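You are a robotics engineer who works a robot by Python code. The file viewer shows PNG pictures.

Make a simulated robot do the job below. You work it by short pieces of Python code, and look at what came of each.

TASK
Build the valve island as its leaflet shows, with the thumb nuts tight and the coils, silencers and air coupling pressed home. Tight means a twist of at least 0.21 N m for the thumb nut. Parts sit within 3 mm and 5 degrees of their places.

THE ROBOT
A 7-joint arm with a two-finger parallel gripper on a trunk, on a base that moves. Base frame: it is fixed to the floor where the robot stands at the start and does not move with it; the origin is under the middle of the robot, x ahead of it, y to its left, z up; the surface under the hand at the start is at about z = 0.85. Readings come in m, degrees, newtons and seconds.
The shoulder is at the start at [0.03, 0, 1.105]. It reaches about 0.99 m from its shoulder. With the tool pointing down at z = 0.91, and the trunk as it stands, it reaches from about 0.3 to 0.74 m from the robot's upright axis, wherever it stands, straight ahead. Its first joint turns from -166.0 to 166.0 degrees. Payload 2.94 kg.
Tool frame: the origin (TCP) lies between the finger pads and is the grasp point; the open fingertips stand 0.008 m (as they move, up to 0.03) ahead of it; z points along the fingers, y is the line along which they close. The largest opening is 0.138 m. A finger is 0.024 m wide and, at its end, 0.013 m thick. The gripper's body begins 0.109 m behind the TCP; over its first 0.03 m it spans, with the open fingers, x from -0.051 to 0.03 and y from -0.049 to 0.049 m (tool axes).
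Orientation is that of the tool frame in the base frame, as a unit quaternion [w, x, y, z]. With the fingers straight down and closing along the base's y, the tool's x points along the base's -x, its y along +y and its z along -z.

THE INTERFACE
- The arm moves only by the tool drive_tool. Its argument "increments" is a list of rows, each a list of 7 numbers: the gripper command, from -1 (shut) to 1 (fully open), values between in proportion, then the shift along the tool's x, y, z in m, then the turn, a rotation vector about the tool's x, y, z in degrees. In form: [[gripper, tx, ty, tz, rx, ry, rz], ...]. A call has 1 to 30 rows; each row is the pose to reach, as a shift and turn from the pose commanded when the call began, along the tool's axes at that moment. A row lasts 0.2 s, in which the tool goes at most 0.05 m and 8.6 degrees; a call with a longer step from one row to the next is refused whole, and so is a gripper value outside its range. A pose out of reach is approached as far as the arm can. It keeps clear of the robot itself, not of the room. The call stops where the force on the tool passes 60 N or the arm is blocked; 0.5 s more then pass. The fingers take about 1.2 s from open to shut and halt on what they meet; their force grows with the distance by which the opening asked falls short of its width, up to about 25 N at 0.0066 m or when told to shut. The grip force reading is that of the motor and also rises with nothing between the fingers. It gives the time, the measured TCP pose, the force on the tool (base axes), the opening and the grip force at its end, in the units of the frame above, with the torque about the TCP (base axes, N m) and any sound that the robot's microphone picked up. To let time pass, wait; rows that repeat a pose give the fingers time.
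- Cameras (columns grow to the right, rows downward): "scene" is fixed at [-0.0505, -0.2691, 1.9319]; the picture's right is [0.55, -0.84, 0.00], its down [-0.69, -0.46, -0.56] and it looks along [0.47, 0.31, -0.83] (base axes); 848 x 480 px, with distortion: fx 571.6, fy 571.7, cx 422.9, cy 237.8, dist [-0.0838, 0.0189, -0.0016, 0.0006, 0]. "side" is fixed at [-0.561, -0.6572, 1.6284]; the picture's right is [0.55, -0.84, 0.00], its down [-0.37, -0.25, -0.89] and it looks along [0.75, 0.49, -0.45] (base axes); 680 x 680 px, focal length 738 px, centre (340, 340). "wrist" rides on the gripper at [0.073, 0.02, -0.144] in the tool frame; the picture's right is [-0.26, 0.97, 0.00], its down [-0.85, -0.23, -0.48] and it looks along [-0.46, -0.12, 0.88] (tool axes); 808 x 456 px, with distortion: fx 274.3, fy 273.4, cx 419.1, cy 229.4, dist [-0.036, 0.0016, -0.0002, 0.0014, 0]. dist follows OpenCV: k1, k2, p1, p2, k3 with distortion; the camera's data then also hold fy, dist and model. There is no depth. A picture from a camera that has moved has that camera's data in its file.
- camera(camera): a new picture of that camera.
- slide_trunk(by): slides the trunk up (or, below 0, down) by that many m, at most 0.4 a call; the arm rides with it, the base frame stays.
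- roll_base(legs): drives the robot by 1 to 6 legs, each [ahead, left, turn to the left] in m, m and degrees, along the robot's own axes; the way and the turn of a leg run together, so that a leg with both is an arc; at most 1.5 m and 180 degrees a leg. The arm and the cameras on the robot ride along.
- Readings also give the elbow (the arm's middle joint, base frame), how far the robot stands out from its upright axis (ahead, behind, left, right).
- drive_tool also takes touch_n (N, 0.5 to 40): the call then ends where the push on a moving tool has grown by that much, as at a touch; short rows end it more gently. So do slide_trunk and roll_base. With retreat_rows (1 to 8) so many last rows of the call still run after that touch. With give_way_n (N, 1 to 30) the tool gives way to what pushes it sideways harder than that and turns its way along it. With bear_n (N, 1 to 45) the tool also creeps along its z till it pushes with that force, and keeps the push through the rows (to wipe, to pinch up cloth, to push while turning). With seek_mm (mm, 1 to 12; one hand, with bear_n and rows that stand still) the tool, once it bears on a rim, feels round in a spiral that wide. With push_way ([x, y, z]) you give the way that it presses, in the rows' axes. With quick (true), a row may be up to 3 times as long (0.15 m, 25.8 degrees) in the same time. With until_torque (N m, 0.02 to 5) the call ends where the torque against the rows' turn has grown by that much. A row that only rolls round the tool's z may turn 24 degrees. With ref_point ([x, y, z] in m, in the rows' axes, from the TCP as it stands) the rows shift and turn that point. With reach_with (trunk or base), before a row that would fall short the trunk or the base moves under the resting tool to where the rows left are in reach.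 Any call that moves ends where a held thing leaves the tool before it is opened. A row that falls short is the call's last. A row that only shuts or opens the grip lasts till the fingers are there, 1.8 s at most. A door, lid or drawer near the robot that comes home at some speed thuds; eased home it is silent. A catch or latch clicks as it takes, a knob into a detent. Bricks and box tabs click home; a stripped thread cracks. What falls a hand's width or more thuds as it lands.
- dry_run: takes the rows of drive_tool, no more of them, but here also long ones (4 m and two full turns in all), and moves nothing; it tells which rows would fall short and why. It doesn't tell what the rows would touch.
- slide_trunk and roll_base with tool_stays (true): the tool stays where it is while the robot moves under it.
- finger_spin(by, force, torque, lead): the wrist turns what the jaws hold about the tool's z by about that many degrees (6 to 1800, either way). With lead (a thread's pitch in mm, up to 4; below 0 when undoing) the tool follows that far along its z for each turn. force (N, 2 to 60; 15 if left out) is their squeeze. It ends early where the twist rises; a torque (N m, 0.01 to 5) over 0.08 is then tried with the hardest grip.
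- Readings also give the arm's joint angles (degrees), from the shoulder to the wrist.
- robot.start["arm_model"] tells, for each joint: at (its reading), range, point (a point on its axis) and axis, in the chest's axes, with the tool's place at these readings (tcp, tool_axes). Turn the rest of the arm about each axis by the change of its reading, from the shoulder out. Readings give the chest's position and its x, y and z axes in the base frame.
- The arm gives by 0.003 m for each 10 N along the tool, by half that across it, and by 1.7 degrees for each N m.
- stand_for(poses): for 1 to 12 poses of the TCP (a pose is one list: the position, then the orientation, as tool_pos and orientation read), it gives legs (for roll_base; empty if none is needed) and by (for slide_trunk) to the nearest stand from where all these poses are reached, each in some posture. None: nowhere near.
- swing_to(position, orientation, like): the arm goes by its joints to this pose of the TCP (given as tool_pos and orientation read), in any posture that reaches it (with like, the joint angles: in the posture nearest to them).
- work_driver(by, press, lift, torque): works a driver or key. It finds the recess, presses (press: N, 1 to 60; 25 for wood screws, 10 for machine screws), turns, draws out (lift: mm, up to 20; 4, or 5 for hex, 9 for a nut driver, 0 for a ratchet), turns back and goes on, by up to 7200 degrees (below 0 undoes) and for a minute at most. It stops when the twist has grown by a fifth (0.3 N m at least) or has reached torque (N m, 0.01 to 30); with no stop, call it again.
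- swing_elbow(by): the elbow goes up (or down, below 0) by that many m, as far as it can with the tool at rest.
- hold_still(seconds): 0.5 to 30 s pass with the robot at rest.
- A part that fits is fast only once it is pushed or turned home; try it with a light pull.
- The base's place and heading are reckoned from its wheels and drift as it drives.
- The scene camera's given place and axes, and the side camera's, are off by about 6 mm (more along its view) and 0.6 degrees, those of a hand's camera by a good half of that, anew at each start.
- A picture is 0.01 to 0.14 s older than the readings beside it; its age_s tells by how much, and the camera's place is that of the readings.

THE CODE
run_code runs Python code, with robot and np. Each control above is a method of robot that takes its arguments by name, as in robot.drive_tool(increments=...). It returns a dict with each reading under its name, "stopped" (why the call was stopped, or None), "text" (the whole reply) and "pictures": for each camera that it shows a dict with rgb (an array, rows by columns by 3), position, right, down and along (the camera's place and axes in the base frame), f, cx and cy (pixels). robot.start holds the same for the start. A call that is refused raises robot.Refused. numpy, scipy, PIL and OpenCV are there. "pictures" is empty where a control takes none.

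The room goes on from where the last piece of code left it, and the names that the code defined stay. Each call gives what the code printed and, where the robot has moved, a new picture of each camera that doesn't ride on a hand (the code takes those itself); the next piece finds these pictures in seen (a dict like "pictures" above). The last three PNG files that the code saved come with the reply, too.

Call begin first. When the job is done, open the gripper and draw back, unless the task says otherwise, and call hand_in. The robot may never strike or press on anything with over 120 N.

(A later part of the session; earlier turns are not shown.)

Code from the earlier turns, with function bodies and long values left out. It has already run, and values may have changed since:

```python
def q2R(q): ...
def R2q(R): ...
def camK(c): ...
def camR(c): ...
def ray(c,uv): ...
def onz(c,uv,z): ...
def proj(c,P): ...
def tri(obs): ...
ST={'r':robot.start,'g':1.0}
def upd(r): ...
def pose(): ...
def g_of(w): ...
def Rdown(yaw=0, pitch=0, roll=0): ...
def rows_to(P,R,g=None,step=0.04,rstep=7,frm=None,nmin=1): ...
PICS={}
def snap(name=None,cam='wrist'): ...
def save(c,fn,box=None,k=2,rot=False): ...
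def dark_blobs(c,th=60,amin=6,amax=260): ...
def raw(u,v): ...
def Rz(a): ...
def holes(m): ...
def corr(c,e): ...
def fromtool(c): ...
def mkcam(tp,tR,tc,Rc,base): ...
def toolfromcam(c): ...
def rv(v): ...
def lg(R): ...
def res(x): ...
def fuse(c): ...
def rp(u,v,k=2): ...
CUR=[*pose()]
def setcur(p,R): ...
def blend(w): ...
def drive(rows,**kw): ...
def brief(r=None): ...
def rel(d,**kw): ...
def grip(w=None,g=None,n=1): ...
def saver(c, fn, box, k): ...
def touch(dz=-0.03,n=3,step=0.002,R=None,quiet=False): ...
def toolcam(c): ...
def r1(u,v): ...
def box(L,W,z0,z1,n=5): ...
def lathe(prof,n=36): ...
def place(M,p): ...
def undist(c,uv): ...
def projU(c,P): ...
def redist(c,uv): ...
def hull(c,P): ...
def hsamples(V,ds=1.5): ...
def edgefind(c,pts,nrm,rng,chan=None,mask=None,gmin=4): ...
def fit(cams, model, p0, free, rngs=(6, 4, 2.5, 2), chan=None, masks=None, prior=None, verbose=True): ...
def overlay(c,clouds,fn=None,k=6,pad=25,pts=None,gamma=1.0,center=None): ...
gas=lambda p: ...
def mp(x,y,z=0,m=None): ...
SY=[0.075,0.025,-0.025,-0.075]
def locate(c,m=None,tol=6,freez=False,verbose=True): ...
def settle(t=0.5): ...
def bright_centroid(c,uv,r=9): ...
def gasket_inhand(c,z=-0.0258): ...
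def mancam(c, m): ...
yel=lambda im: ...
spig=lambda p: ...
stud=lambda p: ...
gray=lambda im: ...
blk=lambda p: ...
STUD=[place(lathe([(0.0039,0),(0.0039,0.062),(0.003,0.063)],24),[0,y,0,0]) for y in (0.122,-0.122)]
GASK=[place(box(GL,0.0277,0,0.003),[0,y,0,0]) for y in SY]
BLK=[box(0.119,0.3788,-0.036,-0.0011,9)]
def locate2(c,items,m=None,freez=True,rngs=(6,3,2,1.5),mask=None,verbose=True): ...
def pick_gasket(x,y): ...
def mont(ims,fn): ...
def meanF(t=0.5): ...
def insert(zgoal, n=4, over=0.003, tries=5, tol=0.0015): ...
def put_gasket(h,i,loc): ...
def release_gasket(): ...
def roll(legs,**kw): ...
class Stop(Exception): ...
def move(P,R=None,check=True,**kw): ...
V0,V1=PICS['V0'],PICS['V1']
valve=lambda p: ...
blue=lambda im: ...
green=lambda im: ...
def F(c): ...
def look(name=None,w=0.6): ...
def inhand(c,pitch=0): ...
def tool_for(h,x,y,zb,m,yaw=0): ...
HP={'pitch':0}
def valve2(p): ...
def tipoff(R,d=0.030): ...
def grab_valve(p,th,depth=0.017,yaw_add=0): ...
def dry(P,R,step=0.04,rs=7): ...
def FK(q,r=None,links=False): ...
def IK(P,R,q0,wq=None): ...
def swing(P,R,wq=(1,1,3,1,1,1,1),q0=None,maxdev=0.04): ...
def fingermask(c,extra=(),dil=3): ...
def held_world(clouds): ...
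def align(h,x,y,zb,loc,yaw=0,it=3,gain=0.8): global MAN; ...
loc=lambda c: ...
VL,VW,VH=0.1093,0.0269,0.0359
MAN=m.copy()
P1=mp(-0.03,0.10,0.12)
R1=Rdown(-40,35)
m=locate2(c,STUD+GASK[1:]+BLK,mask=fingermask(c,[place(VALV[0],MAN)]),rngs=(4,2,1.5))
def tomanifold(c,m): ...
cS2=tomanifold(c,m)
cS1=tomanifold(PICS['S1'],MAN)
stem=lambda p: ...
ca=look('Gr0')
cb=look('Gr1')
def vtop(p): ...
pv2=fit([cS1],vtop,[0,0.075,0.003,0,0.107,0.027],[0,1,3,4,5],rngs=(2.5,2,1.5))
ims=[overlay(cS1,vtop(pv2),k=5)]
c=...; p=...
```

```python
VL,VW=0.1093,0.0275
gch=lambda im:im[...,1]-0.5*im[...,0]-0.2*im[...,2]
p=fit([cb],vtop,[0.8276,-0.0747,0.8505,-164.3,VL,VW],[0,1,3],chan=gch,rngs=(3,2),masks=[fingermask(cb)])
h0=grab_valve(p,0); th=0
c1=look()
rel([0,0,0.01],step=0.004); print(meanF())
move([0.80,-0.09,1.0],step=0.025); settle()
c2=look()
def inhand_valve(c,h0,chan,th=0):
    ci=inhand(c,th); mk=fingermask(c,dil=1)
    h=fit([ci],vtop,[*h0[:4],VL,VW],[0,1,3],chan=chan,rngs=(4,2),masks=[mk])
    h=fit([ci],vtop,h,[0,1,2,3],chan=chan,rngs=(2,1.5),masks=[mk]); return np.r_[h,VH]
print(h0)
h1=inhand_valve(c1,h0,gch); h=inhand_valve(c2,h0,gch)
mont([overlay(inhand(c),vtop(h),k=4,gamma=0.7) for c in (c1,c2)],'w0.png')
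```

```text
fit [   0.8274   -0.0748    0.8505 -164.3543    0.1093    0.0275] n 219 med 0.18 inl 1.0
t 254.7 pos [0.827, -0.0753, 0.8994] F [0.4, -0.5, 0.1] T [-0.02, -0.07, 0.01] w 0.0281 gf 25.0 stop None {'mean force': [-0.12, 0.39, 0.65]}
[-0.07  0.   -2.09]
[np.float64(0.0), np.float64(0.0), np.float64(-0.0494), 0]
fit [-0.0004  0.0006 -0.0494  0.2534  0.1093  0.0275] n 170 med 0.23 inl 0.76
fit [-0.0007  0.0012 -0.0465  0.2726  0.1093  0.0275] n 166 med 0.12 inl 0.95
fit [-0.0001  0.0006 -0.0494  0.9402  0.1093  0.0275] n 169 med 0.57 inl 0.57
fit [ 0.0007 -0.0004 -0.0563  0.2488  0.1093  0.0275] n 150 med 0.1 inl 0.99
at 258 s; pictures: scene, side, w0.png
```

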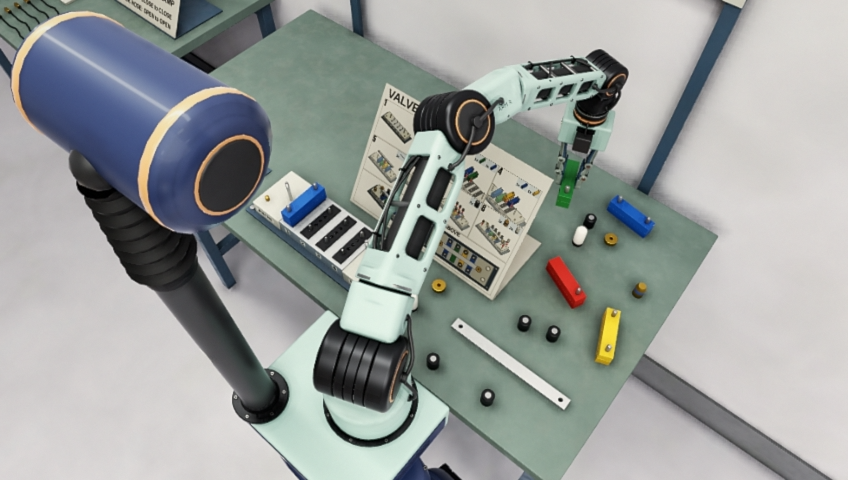

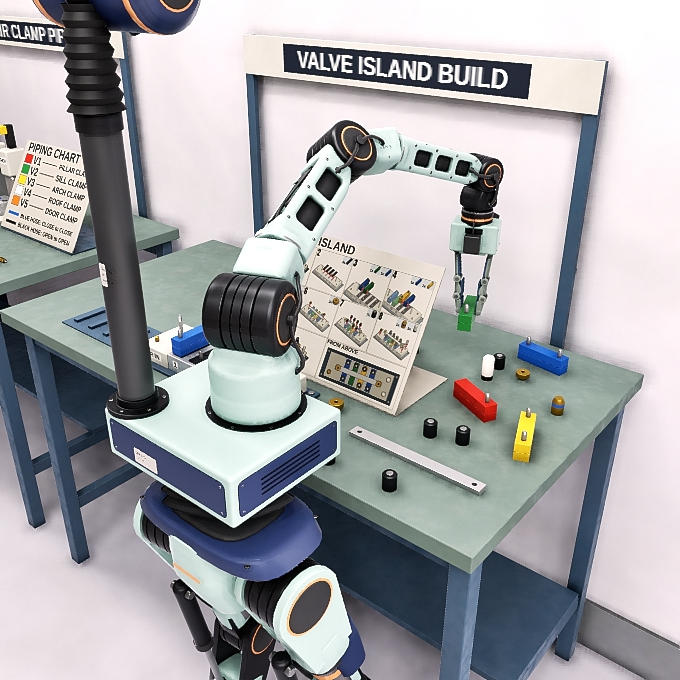

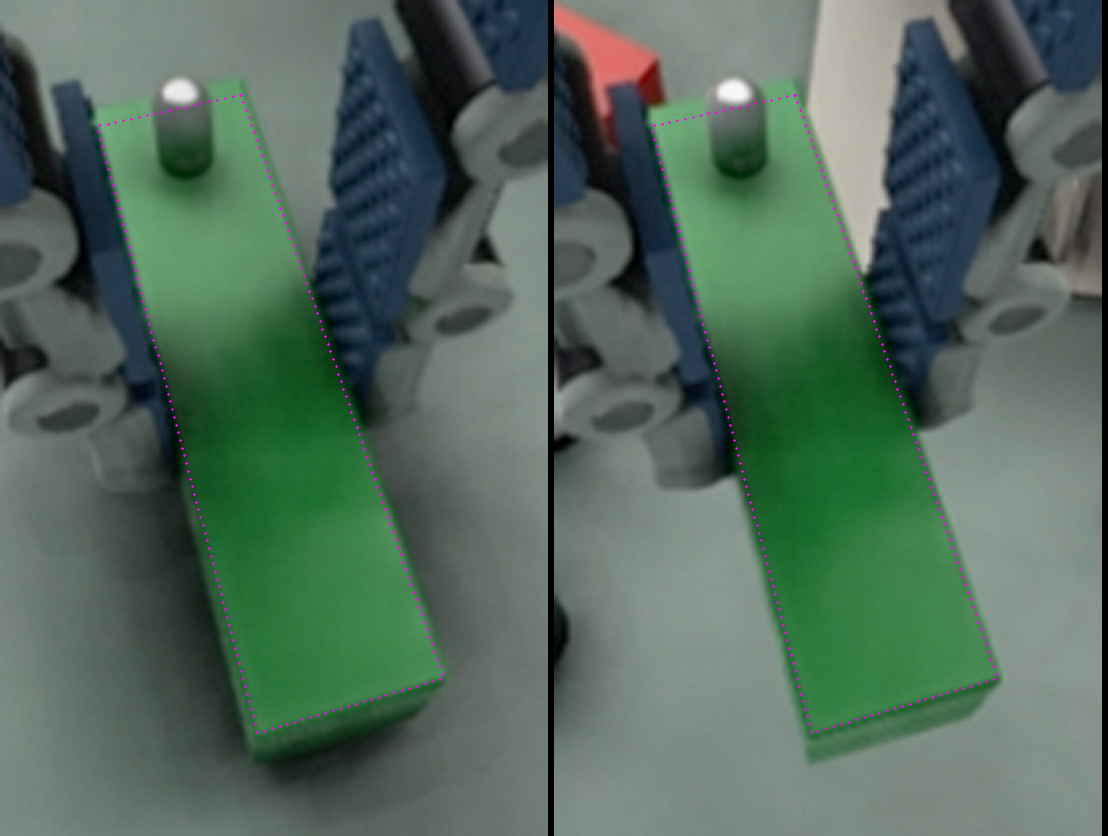

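```python
h=np.array([-0.0003,0,-0.0497,0,VL,VW,VH])
VALV=[place(box(0.109,0.0273,0.003,0.039),[0,y,0,0]) for y in SY]
VTOP=[place(box(VL,VW,0.0389,0.039),[0,y,0,0]) for y in SY]
def to_manifold(R=None,z=1.035):
    R=Rdown(-6,HP['pitch']) if R is None else R
    move([0.50,-0.20,z],R); move([0.478,-0.08,z],R); move([0.478,0.12,z],R)
def from_manifold(z=1.035):
    move([*CUR[0][:2],z]); move([0.478,0.12,z],Rdown(-6)); move([0.478,-0.08,z]); move([0.50,-0.20,z])
def put_valve(h,i,done):
    global MAN
    P,R=tool_for(h,0,SY[i],0.032,MAN); move([P[0],P[1],1.035],R); settle()
    def loc(c,rngs=(4,2,1.5)):
        mk=fingermask(c,held_world(valve(h))+[place(VALV[j],MAN) for j in done])
        return locate2(c,STUD+[GASK[j] for j in range(4) if j not in done]+BLK,mask=mk,rngs=rngs)
    MAN=loc(look(),(8,4,2)); P,R=tool_for(h,0,SY[i],0.032,MAN)
    move([P[0],P[1],P[2]+0.025],R,step=0.02); r=touch(-0.028,3,0.003,quiet=True)
    if r['stopped']: brief(r); raise Stop('touched')
    settle(); c=align(h,0,SY[i],0.025,loc)
    ok=insert(MAN[2]+0.003-h[2],n=5); c=look(); m=loc(c)
    print(ok,'bottom above manifold',round(CUR[0][2]+h[2]-m[2],4),'xy err',Rz(-m[3])@(tool_for(h,0,SY[i],0.003,m)[0]-CUR[0]))
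    overlay(c,[place(M,m) for M in GASK+VTOP[i:i+1]],'w0.png',k=4); return ok
move([0.76,-0.22,1.02]); move([0.68,-0.24,1.03],Rdown(-90)); to_manifold(); print(ST['r']['joint angles'])
put_valve(h,1,[0])
```

```text
[-31.8, 11.8, 0.9, 126.4, -0.3, 41.7, 33.1]
fit [ 0.4482  0.3102  0.8955 -6.0162] n 887 med 0.3 inl 0.68
fit [ 0.448   0.3102  0.8952 -5.7577] n 1082 med 0.25 inl 0.85
  corr mm [ 1.15 -0.46 -4.91] rot [0.04 0.01 0.12]
fit [ 0.4471  0.3102  0.8955 -5.6321] n 1114 med 0.27 inl 0.84
  corr mm [-0.68 -0.05  0.3 ] rot [0.   0.   0.13]
fit [ 0.4474  0.3106  0.8955 -5.507 ] n 1113 med 0.25 inl 0.85
  corr mm [0.05 0.36 0.05] rot [ 0.   -0.    0.13]
  z 0.9479 goal 0.9482 F [ 1.2   0.72 -2.43] stopped
fit [ 0.4478  0.3098  0.8945 -5.6836] n 1221 med 0.31 inl 0.82
True bottom above manifold 0.0038 xy err [ 0.0001  0.     -0.0008]
at 282 s; pictures: scene, side, w0.png
```

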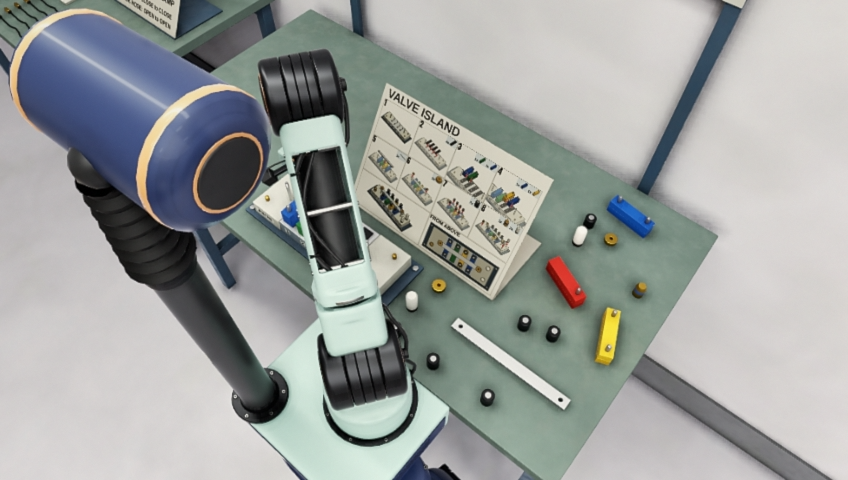

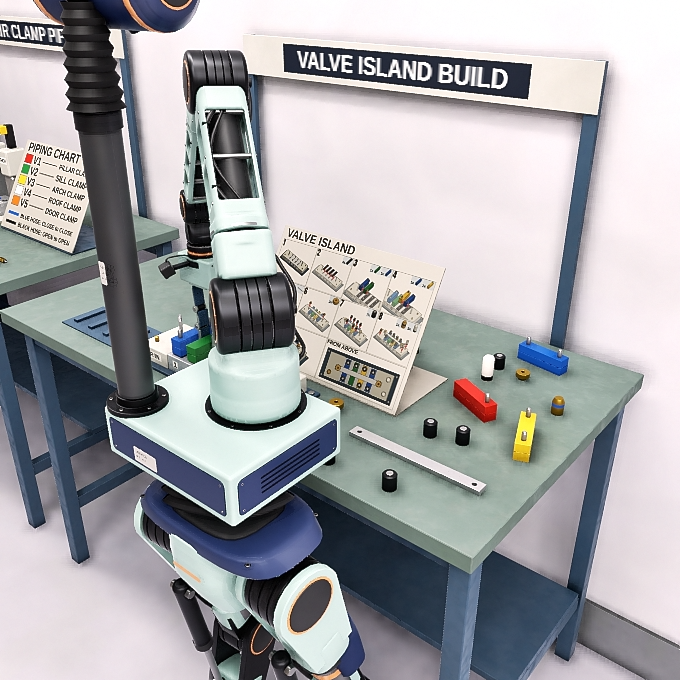

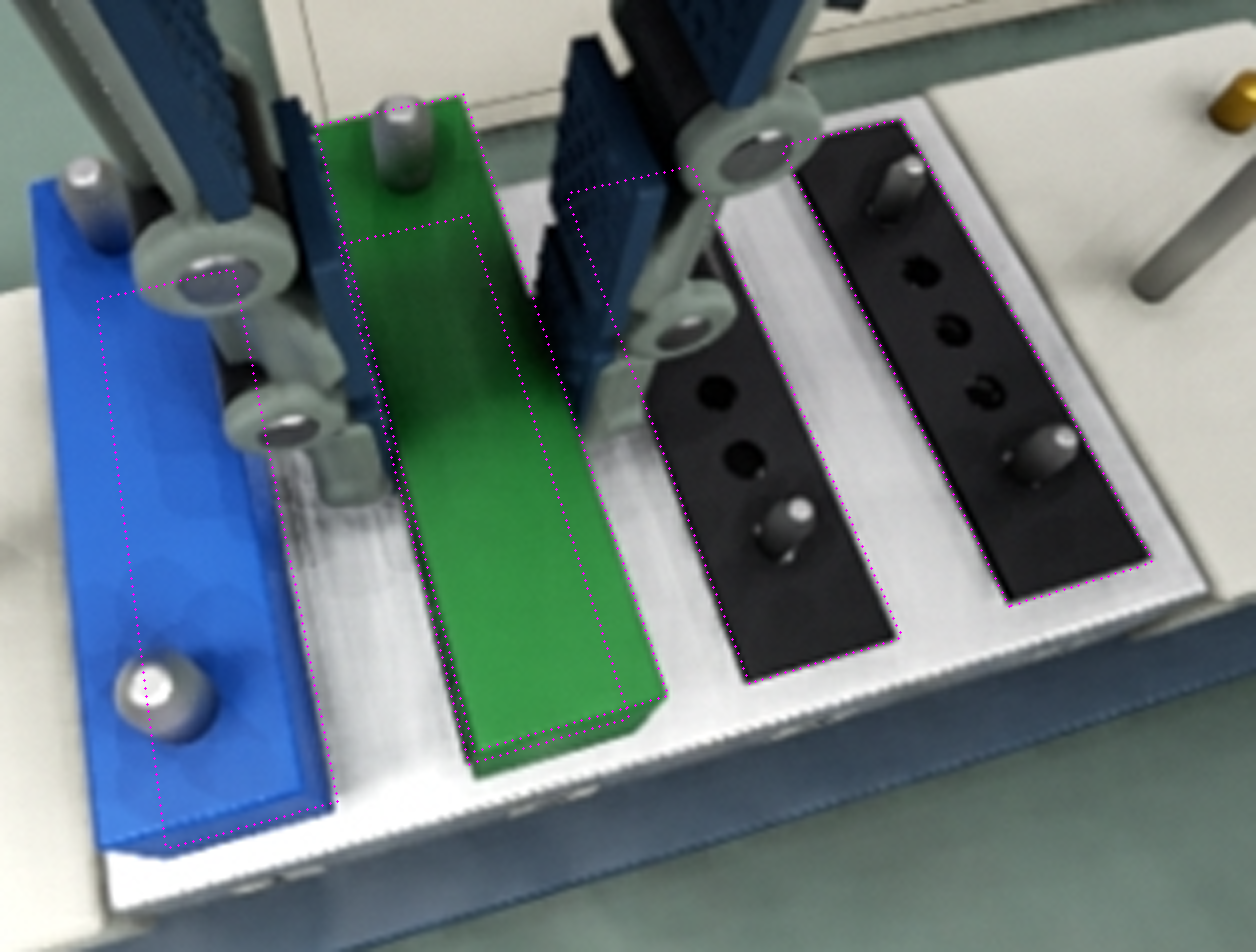

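```python
def release_valve():
    grip(0.035); r=touch(0.03,3,0.004,quiet=True)
    if r['stopped']: brief(r); raise Stop('touch on the way up')
release_valve(); from_manifold(); grip(0.06)
move([0.565,-0.312,1.0],Rdown(16)); move([0.565,-0.312,0.955]); settle()
c=look('Y0'); ych=lambda im:(im[...,0]+im[...,1])/2-0.5*im[...,2]
p=fit([c],vtop,[0.566,-0.313,0.8505,16,VL,VW],[0,1,3],chan=ych,rngs=(12,8,4,2),masks=[fingermask(c)])
overlay(c,vtop(p),'w0.png',k=4,pad=60)
```

```text
fit [ 0.5663 -0.3178  0.8505 15.2549  0.1093  0.0275] n 214 med 0.5 inl 0.71
at 293 s; pictures: scene, side, w0.png
```

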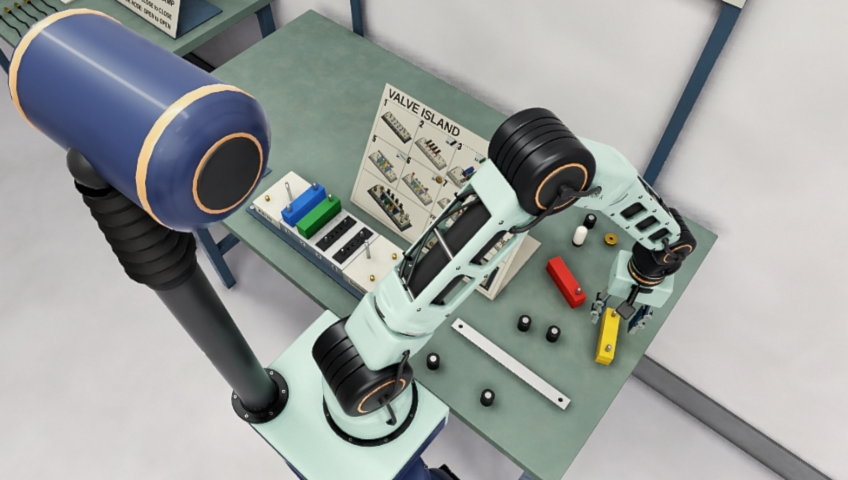

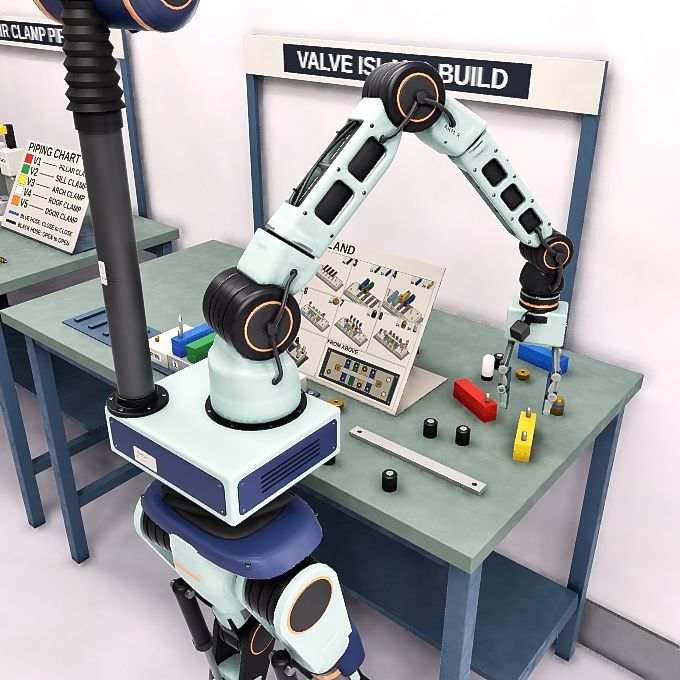

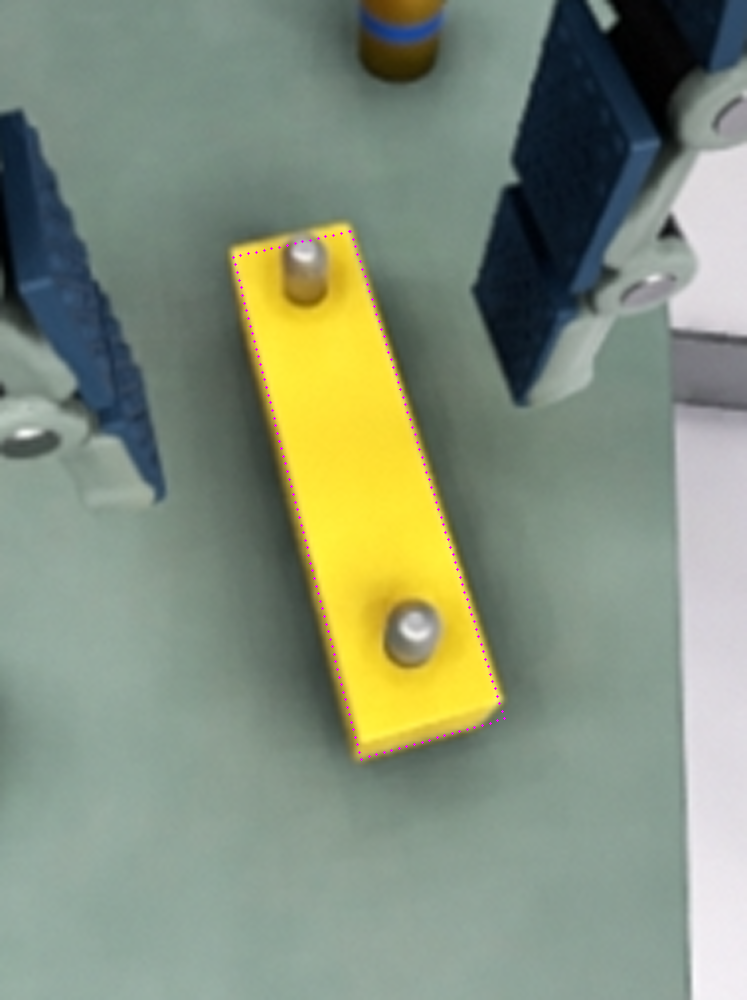

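```python
p=fit([c],valve,[0.568,-0.3175,0.8505,15.2,0.1098,0.0278,0.036],[0,1,3],chan=ych,rngs=(4,3,2),masks=[fingermask(c)])
im0=overlay(c,valve(p),k=4)
h0=grab_valve(p,0)
rel([0,0,0.01],step=0.004); print(meanF())
move([0.55,-0.29,1.035],step=0.03); settle()
c2=look(); print(h0)
h=fit([inhand(c2)],valve,[*h0,0.1098,0.0278,0.036],[0,1,3],chan=ych,rngs=(4,2),masks=[fingermask(c2,dil=1)])
hh=fit([inhand(c2)],valve,h,[0,1,2,3],chan=ych,rngs=(2,2),masks=[fingermask(c2,dil=1)])
mont([im0,overlay(inhand(c2),valve(h)+vtop(h),k=4)],'w0.png')
```

```text
fit [ 0.5693 -0.3174  0.8505 15.4726  0.1098  0.0278  0.036 ] n 225 med 0.25 inl 0.73
t 297.9 pos [0.5697, -0.3169, 0.8991] F [-0.6, 0.0, -0.3] T [-0.04, 0.02, -0.01] w 0.0281 gf 24.6 stop None {'mean force': [-0.01, 0.28, 0.03]}
[ 0.09 -0.01 -2.31]
[np.float64(0.0), np.float64(0.0), np.float64(-0.0494), 0]
fit [-0.0001  0.0004 -0.0494  0.1461  0.1098  0.0278  0.036 ] n 179 med 0.19 inl 0.83
fit [ 0.0001  0.0001 -0.0509  0.1141  0.1098  0.0278  0.036 ] n 178 med 0.15 inl 0.95
at 301 s; pictures: scene, side, w0.png
```

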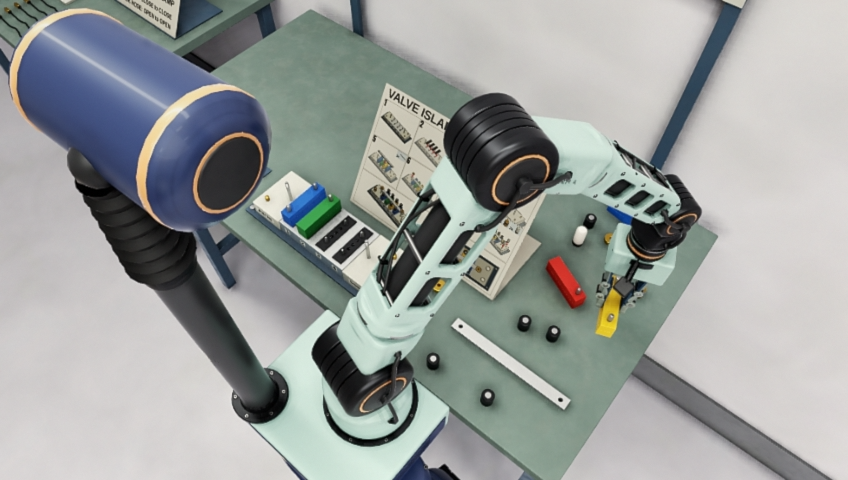

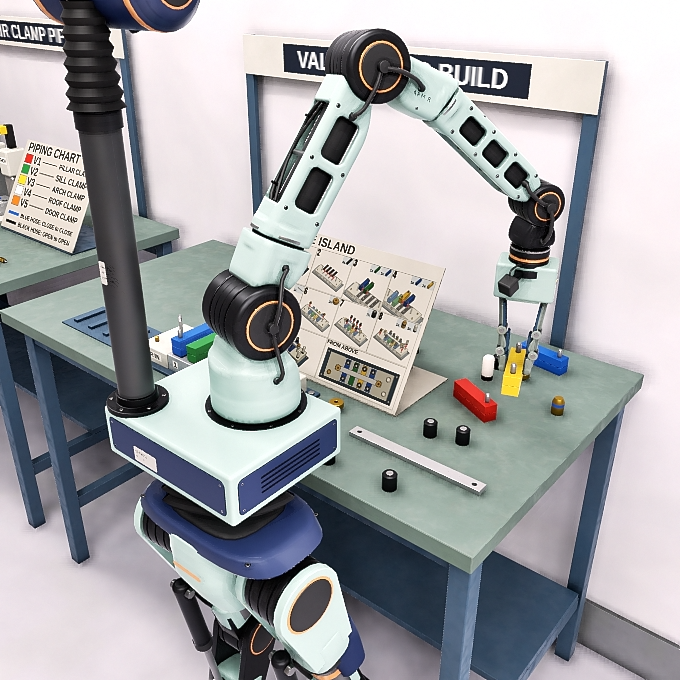

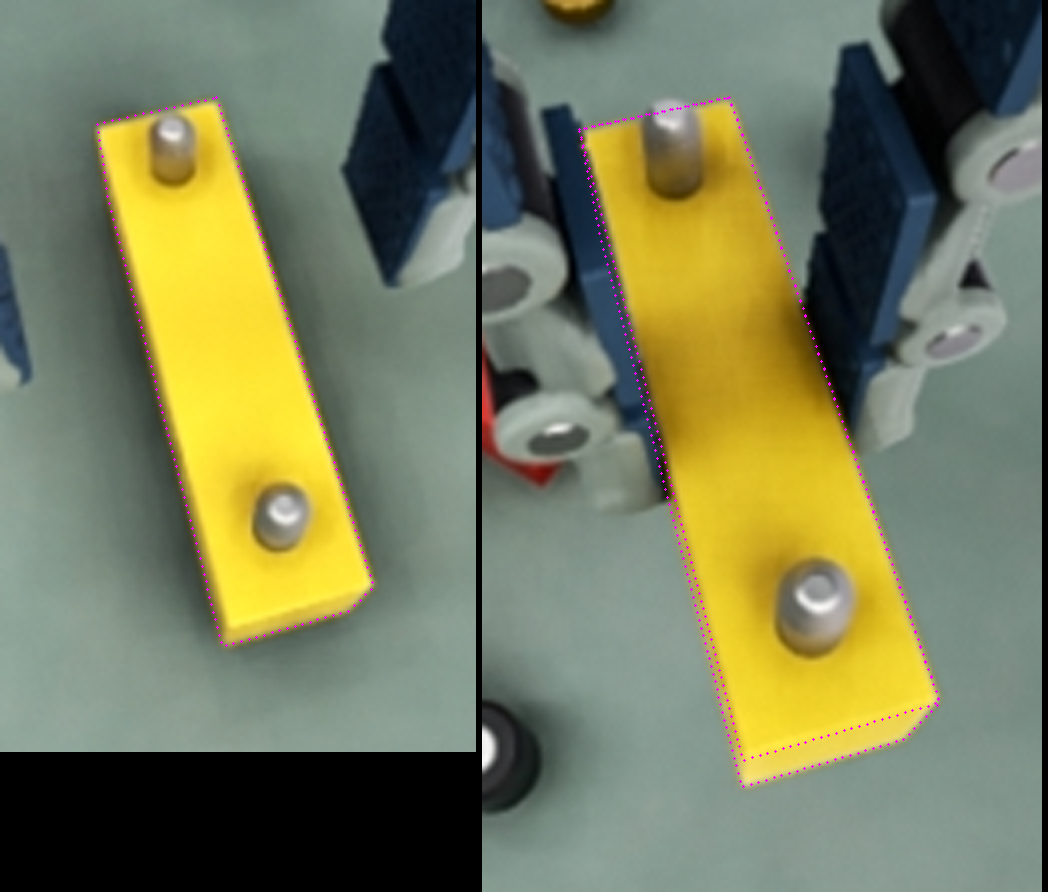

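```python
h=np.array([0.0,0.0001,-0.0502,0.1,0.1098,0.0278,0.036])
to_manifold(); put_valve(h,2,[0,1])
```

```text
fit [ 0.4474  0.3103  0.8946 -5.6727] n 748 med 0.39 inl 0.54
fit [ 0.4479  0.3096  0.8948 -5.7314] n 951 med 0.24 inl 0.85
  corr mm [ 0.48 -0.34 -3.56] rot [-0.01 -0.03 -0.01]
fit [ 0.4479  0.3095  0.8949 -5.7446] n 967 med 0.25 inl 0.85
  corr mm [ 0.14 -0.16  0.08] rot [ 0.    0.   -0.01]
  z 0.9484 goal 0.9481 F [ 0.05  0.31 -1.86] stopped
fit [ 0.4481  0.3102  0.8949 -5.8359] n 1064 med 0.22 inl 0.86
True bottom above manifold 0.0038 xy err [ 0.0001  0.0003 -0.0008]
at 317 s; pictures: scene, side, w0.png
```

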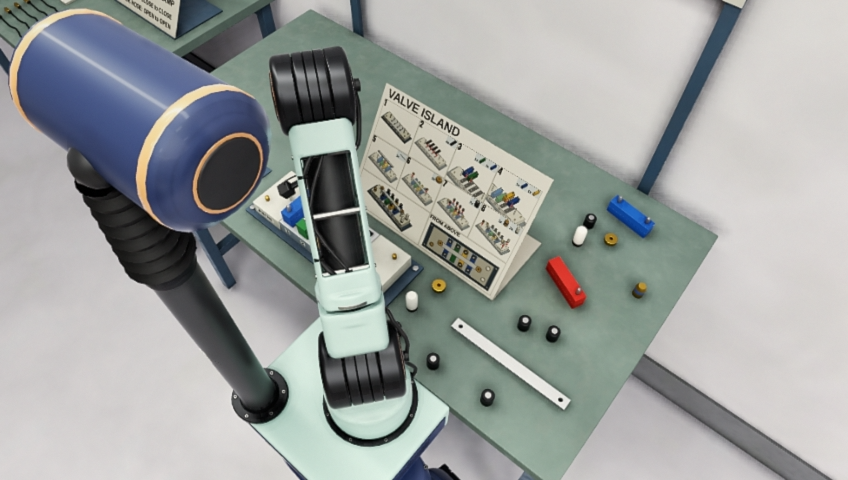

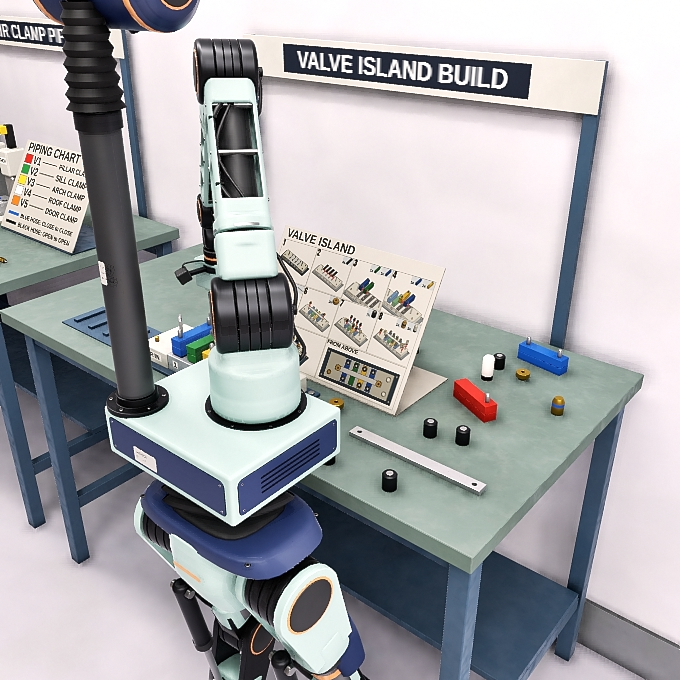

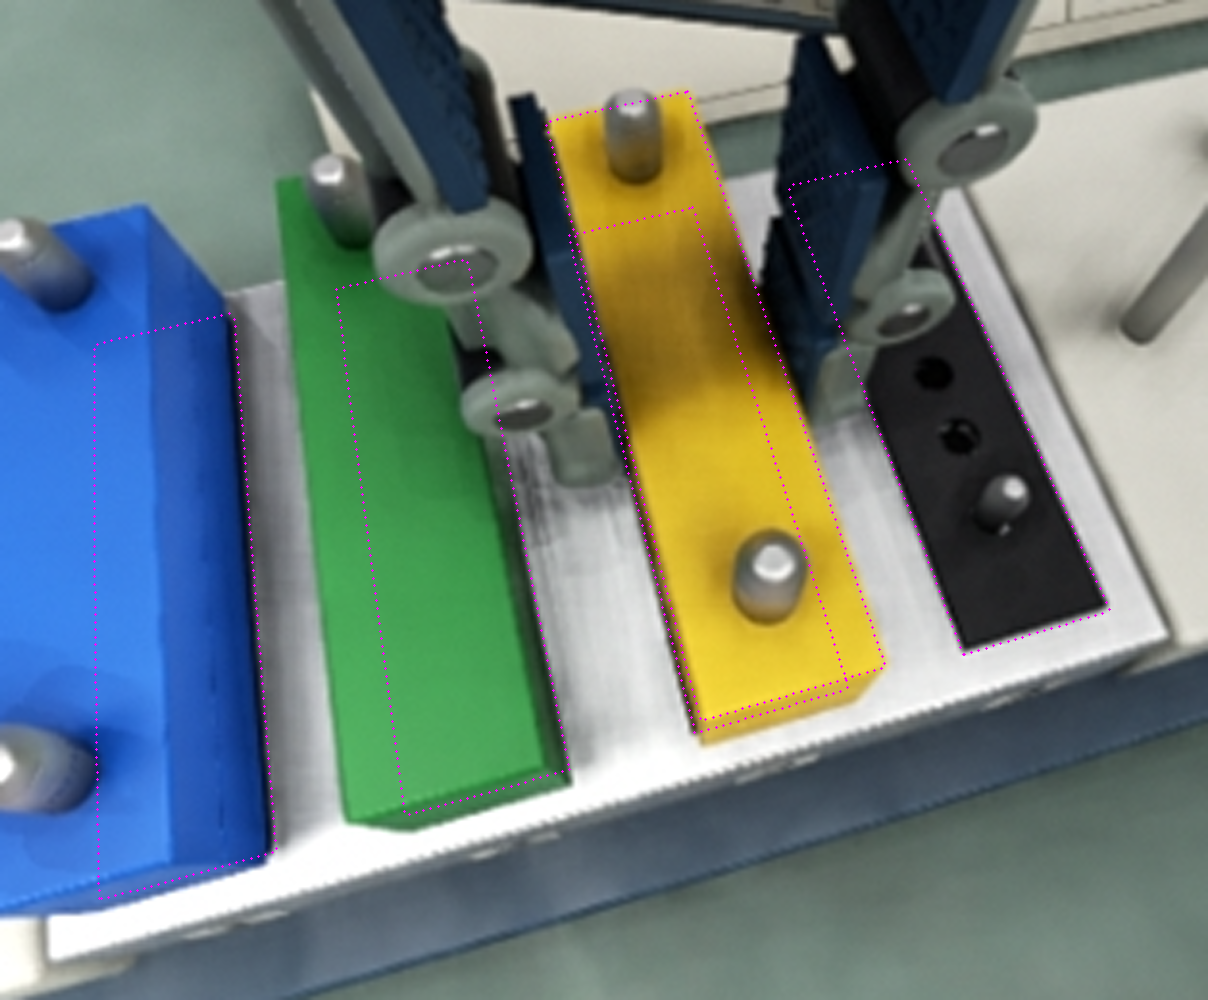

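```python
release_valve(); from_manifold(); grip(0.138)
th=18; R=Rdown(-15,th)
P=np.array([0.8805,-0.2375,0.876])-tipoff(R,0.0075); print(P)
move([0.74,-0.22,1.0],R); print(dry(P+[0,0,0.06],R)); move(P+[-0.01,0,0.06],R); settle(); print(ST['r']['joint angles']); print(dry(P,R))
c=look('B1')
p=fit([c],valve,[0.8805,-0.2375,0.8505,75,0.1093,0.027,0.036],[0,1,3],chan=blue,rngs=(8,4,2),masks=[fingermask(c)])
overlay(c,valve(p),'w0.png',k=4,pad=70)
```

```text
[ 0.8783 -0.2369  0.8831]
every row is in reach
[2.5, 62.8, -14.4, 56.7, 17.3, 44.1, -8.6]
every row is in reach
fit [ 0.8801 -0.2369  0.8505 75.1549  0.1093  0.027   0.036 ] n 242 med 0.08 inl 1.0
at 330 s; pictures: scene, side, w0.png
```

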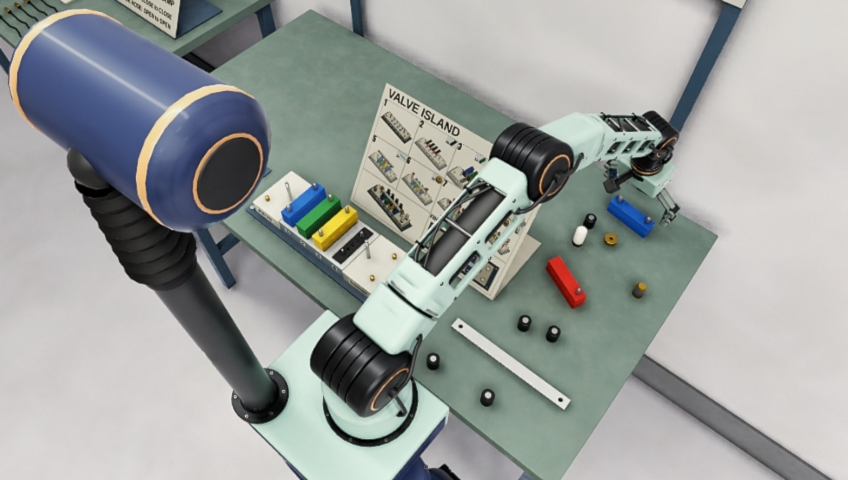

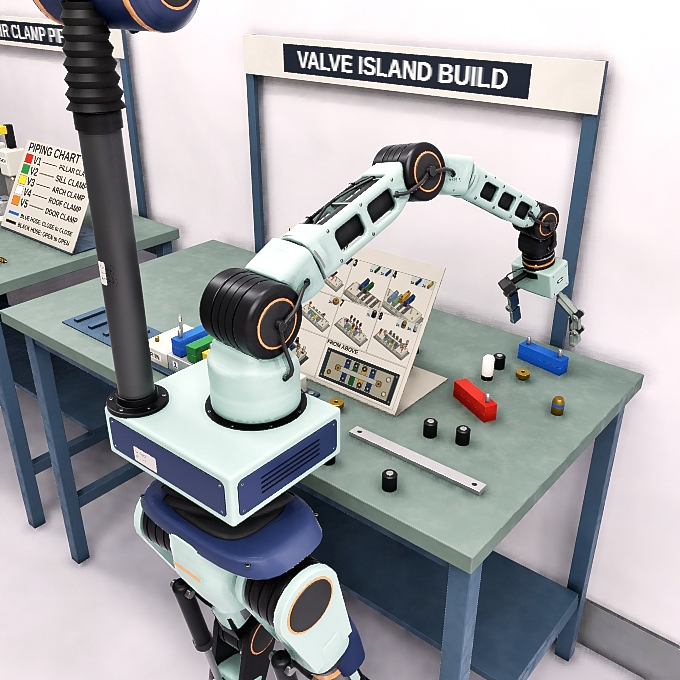

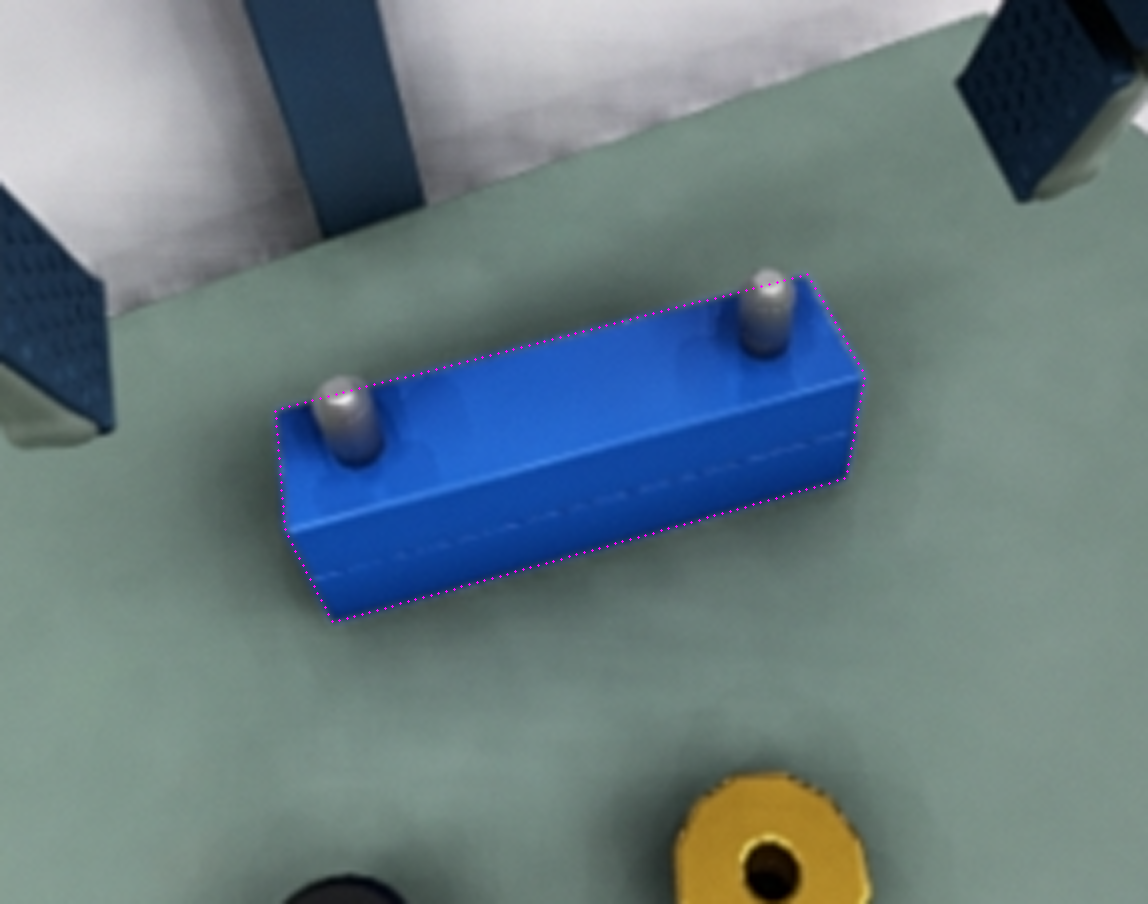

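```python
R=Rdown(p[3]-90,th); P=np.array([p[0],p[1],0.877])-tipoff(R,0.0075)
grip(0.13); move(P+[0,0,0.028],R,step=0.015)
r=touch(P[2]-CUR[0][2],3,0.002,quiet=True); assert not r['stopped']
r=grip(0.115); r=grip(0.10); brief(r)
zg=CUR[0][2]
rel([0,0,0.01],step=0.004); print(meanF())
rel([-0.03,0,0.10],step=0.03); settle()
c=look(); save(c,'w0.png',rot=True,k=1.5); brief()
```

```text
t 336.0 pos [0.8783, -0.2373, 0.8861] F [0.4, 1.1, -0.4] T [0.03, 0.01, 0.03] w 0.11 gf 24.4 stop None {'mean force': [-0.06, 0.09, 0.38]}
[ 0.07  0.32 -2.15]
t 339.3 pos [0.8488, -0.2395, 0.9936] F [-0.3, -0.8, -2.0] T [0.0, 0.04, 0.02] w 0.11 gf 24.8 stop None {'mean force': [0.18, -0.25, -2.83]}
at 339 s; pictures: scene, side, w0.png
```

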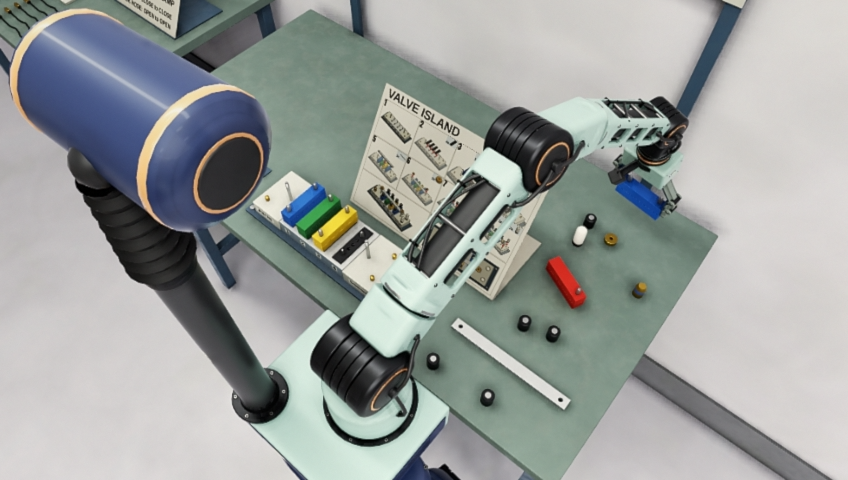

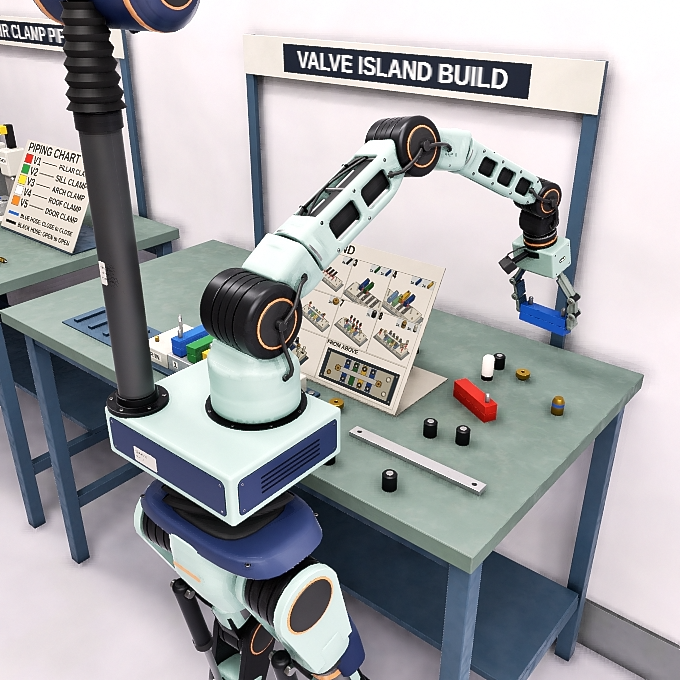

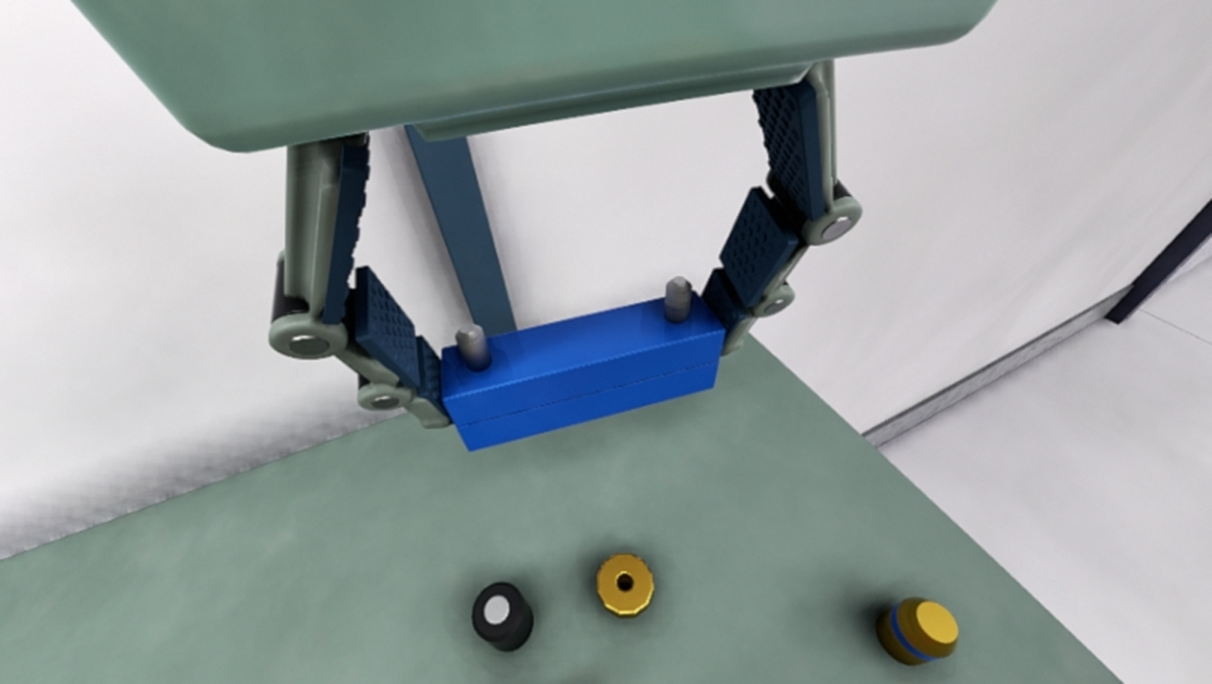

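```python
R=Rdown(-75,th)
move([0.70,-0.30,1.0],Rdown(-45,th)); move([0.555,-0.322,0.99],R); move([0.555,-0.322,zg+0.015],step=0.02)
r=touch(-0.02,4,0.0012); print(zg)
grip(0.128); r=touch(0.04,3,0.004,quiet=True); assert not r['stopped']
move([0.555,-0.322,0.99]); move([0.555,-0.322,0.99],Rdown(15),g=g_of(0.06)); move([0.556,-0.324,0.955]); settle()
c=look('B2'); bch=lambda im:im[...,2]-0.6*im[...,0]-0.3*im[...,1]
p=fit([c],valve,[0.556,-0.324,0.8505,15,0.1098,0.0275,0.036],[0,1,3],chan=blue,rngs=(10,6,3,2),masks=[fingermask(c)])
p2=fit([c],vtop,[*p[:4],VL,VW],[0,1,3],rngs=(2,1.5),masks=[fingermask(c)])
overlay(c,valve(p)+vtop(p),'w0.png',k=4,pad=50)
```

```text
t 346.9 pos [0.5545, -0.3228, 0.8853] F [-0.8, 0.8, -2.6] T [0.05, -0.01, -0.01] w 0.11 gf 25.2 stop stopped in row 14: the force on the tool changed by as much as was asked; the commanded pose now lies on the row's line, as far along as the tool got {'stopped in row 14': "the force on the tool changed by as much as was asked; the commanded pose now lies on the row's line, as far along as the tool got"}
0.8841329238722136
fit [ 0.556  -0.3264  0.8505 15.0129  0.1098  0.0275  0.036 ] n 228 med 0.19 inl 0.99
fit [ 0.5548 -0.3264  0.8505 15.1045  0.1093  0.0275] n 223 med 0.31 inl 0.95
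at 355 s; pictures: scene, side, w0.png
```

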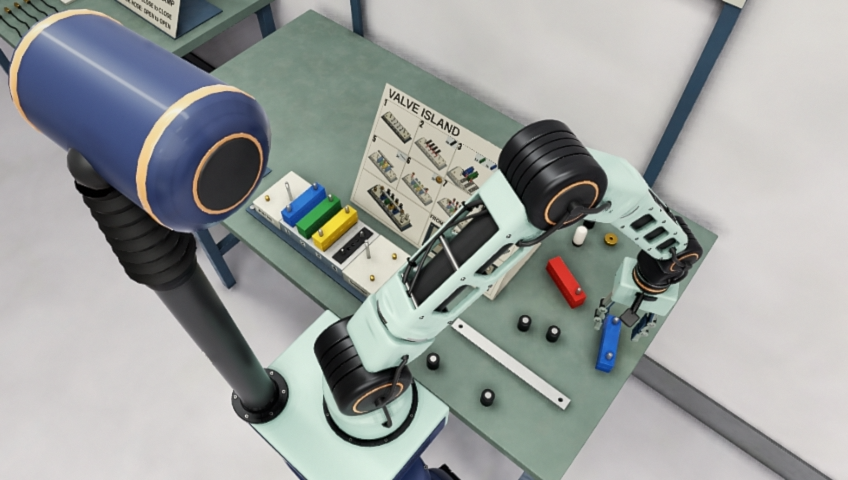

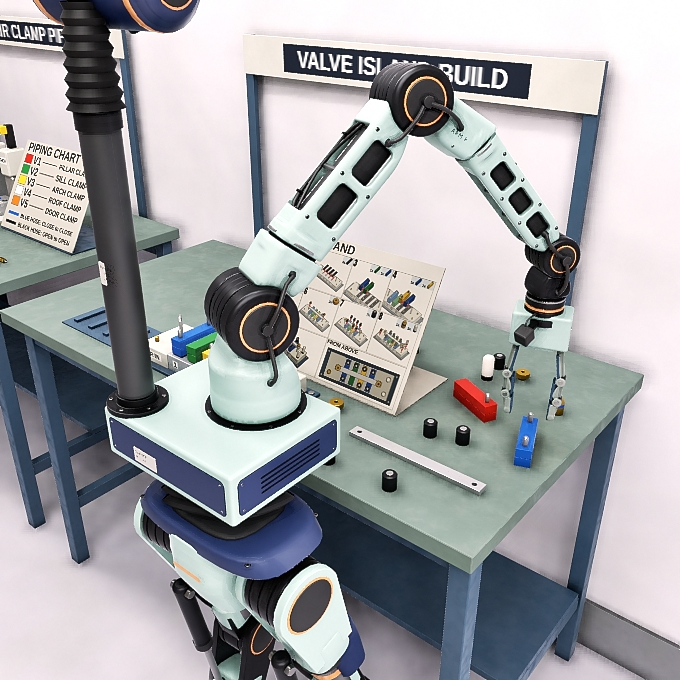

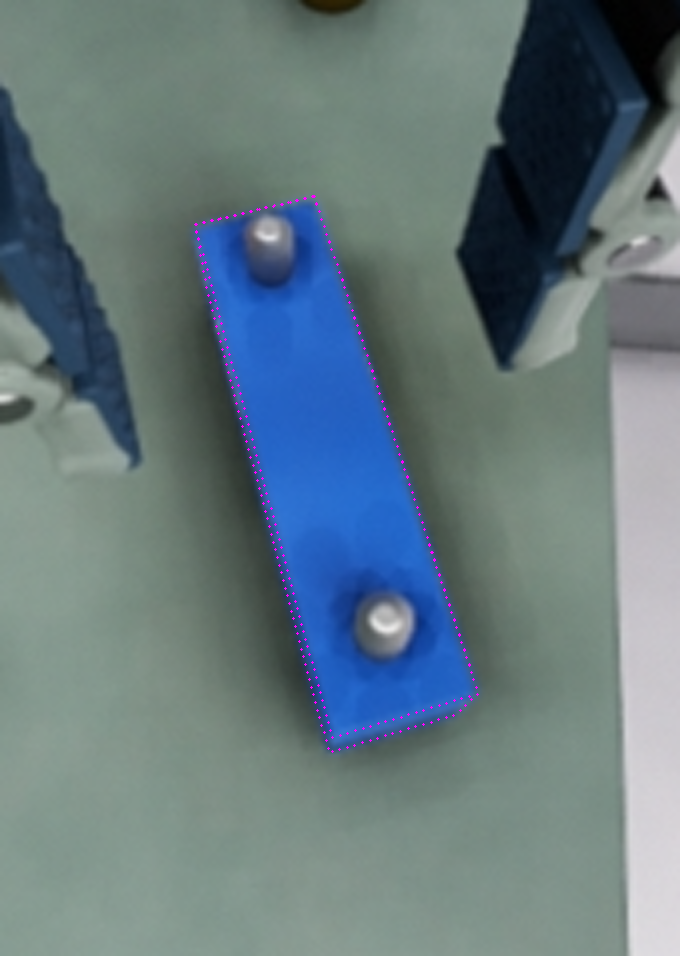

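```python
h0=grab_valve(p,0)
rel([0,0,0.01],step=0.004); print(meanF())
move([0.55,-0.29,1.035],step=0.03); settle()
c2=look(); print(h0)
h=fit([inhand(c2)],valve,[*h0[:2],-0.0502,0,0.1095,0.0272,0.036],[0,1,3],chan=blue,rngs=(4,2),masks=[fingermask(c2,dil=1)])
hh=fit([inhand(c2)],valve,h,[0,1,2,3],chan=blue,rngs=(2,2),masks=[fingermask(c2,dil=1)])
overlay(inhand(c2),valve(h)+vtop(h),'w1.png',k=4)
to_manifold()
```

```text
t 360.4 pos [0.5553, -0.3265, 0.8996] F [-0.2, 0.5, -0.1] T [0.04, 0.06, -0.04] w 0.0282 gf 24.6 stop None {'mean force': [0.01, 0.14, -0.11]}
[ 0.45 -0.08 -2.84]
[np.float64(0.0), np.float64(0.0), np.float64(-0.04939999999999999), 0]
fit [-0.0005  0.0001 -0.0502  0.0524  0.1095  0.0272  0.036 ] n 174 med 0.11 inl 1.0
fit [-0.0004 -0.     -0.0508  0.0327  0.1095  0.0272  0.036 ] n 174 med 0.08 inl 1.0
at 368 s; pictures: scene, side, w1.png
```

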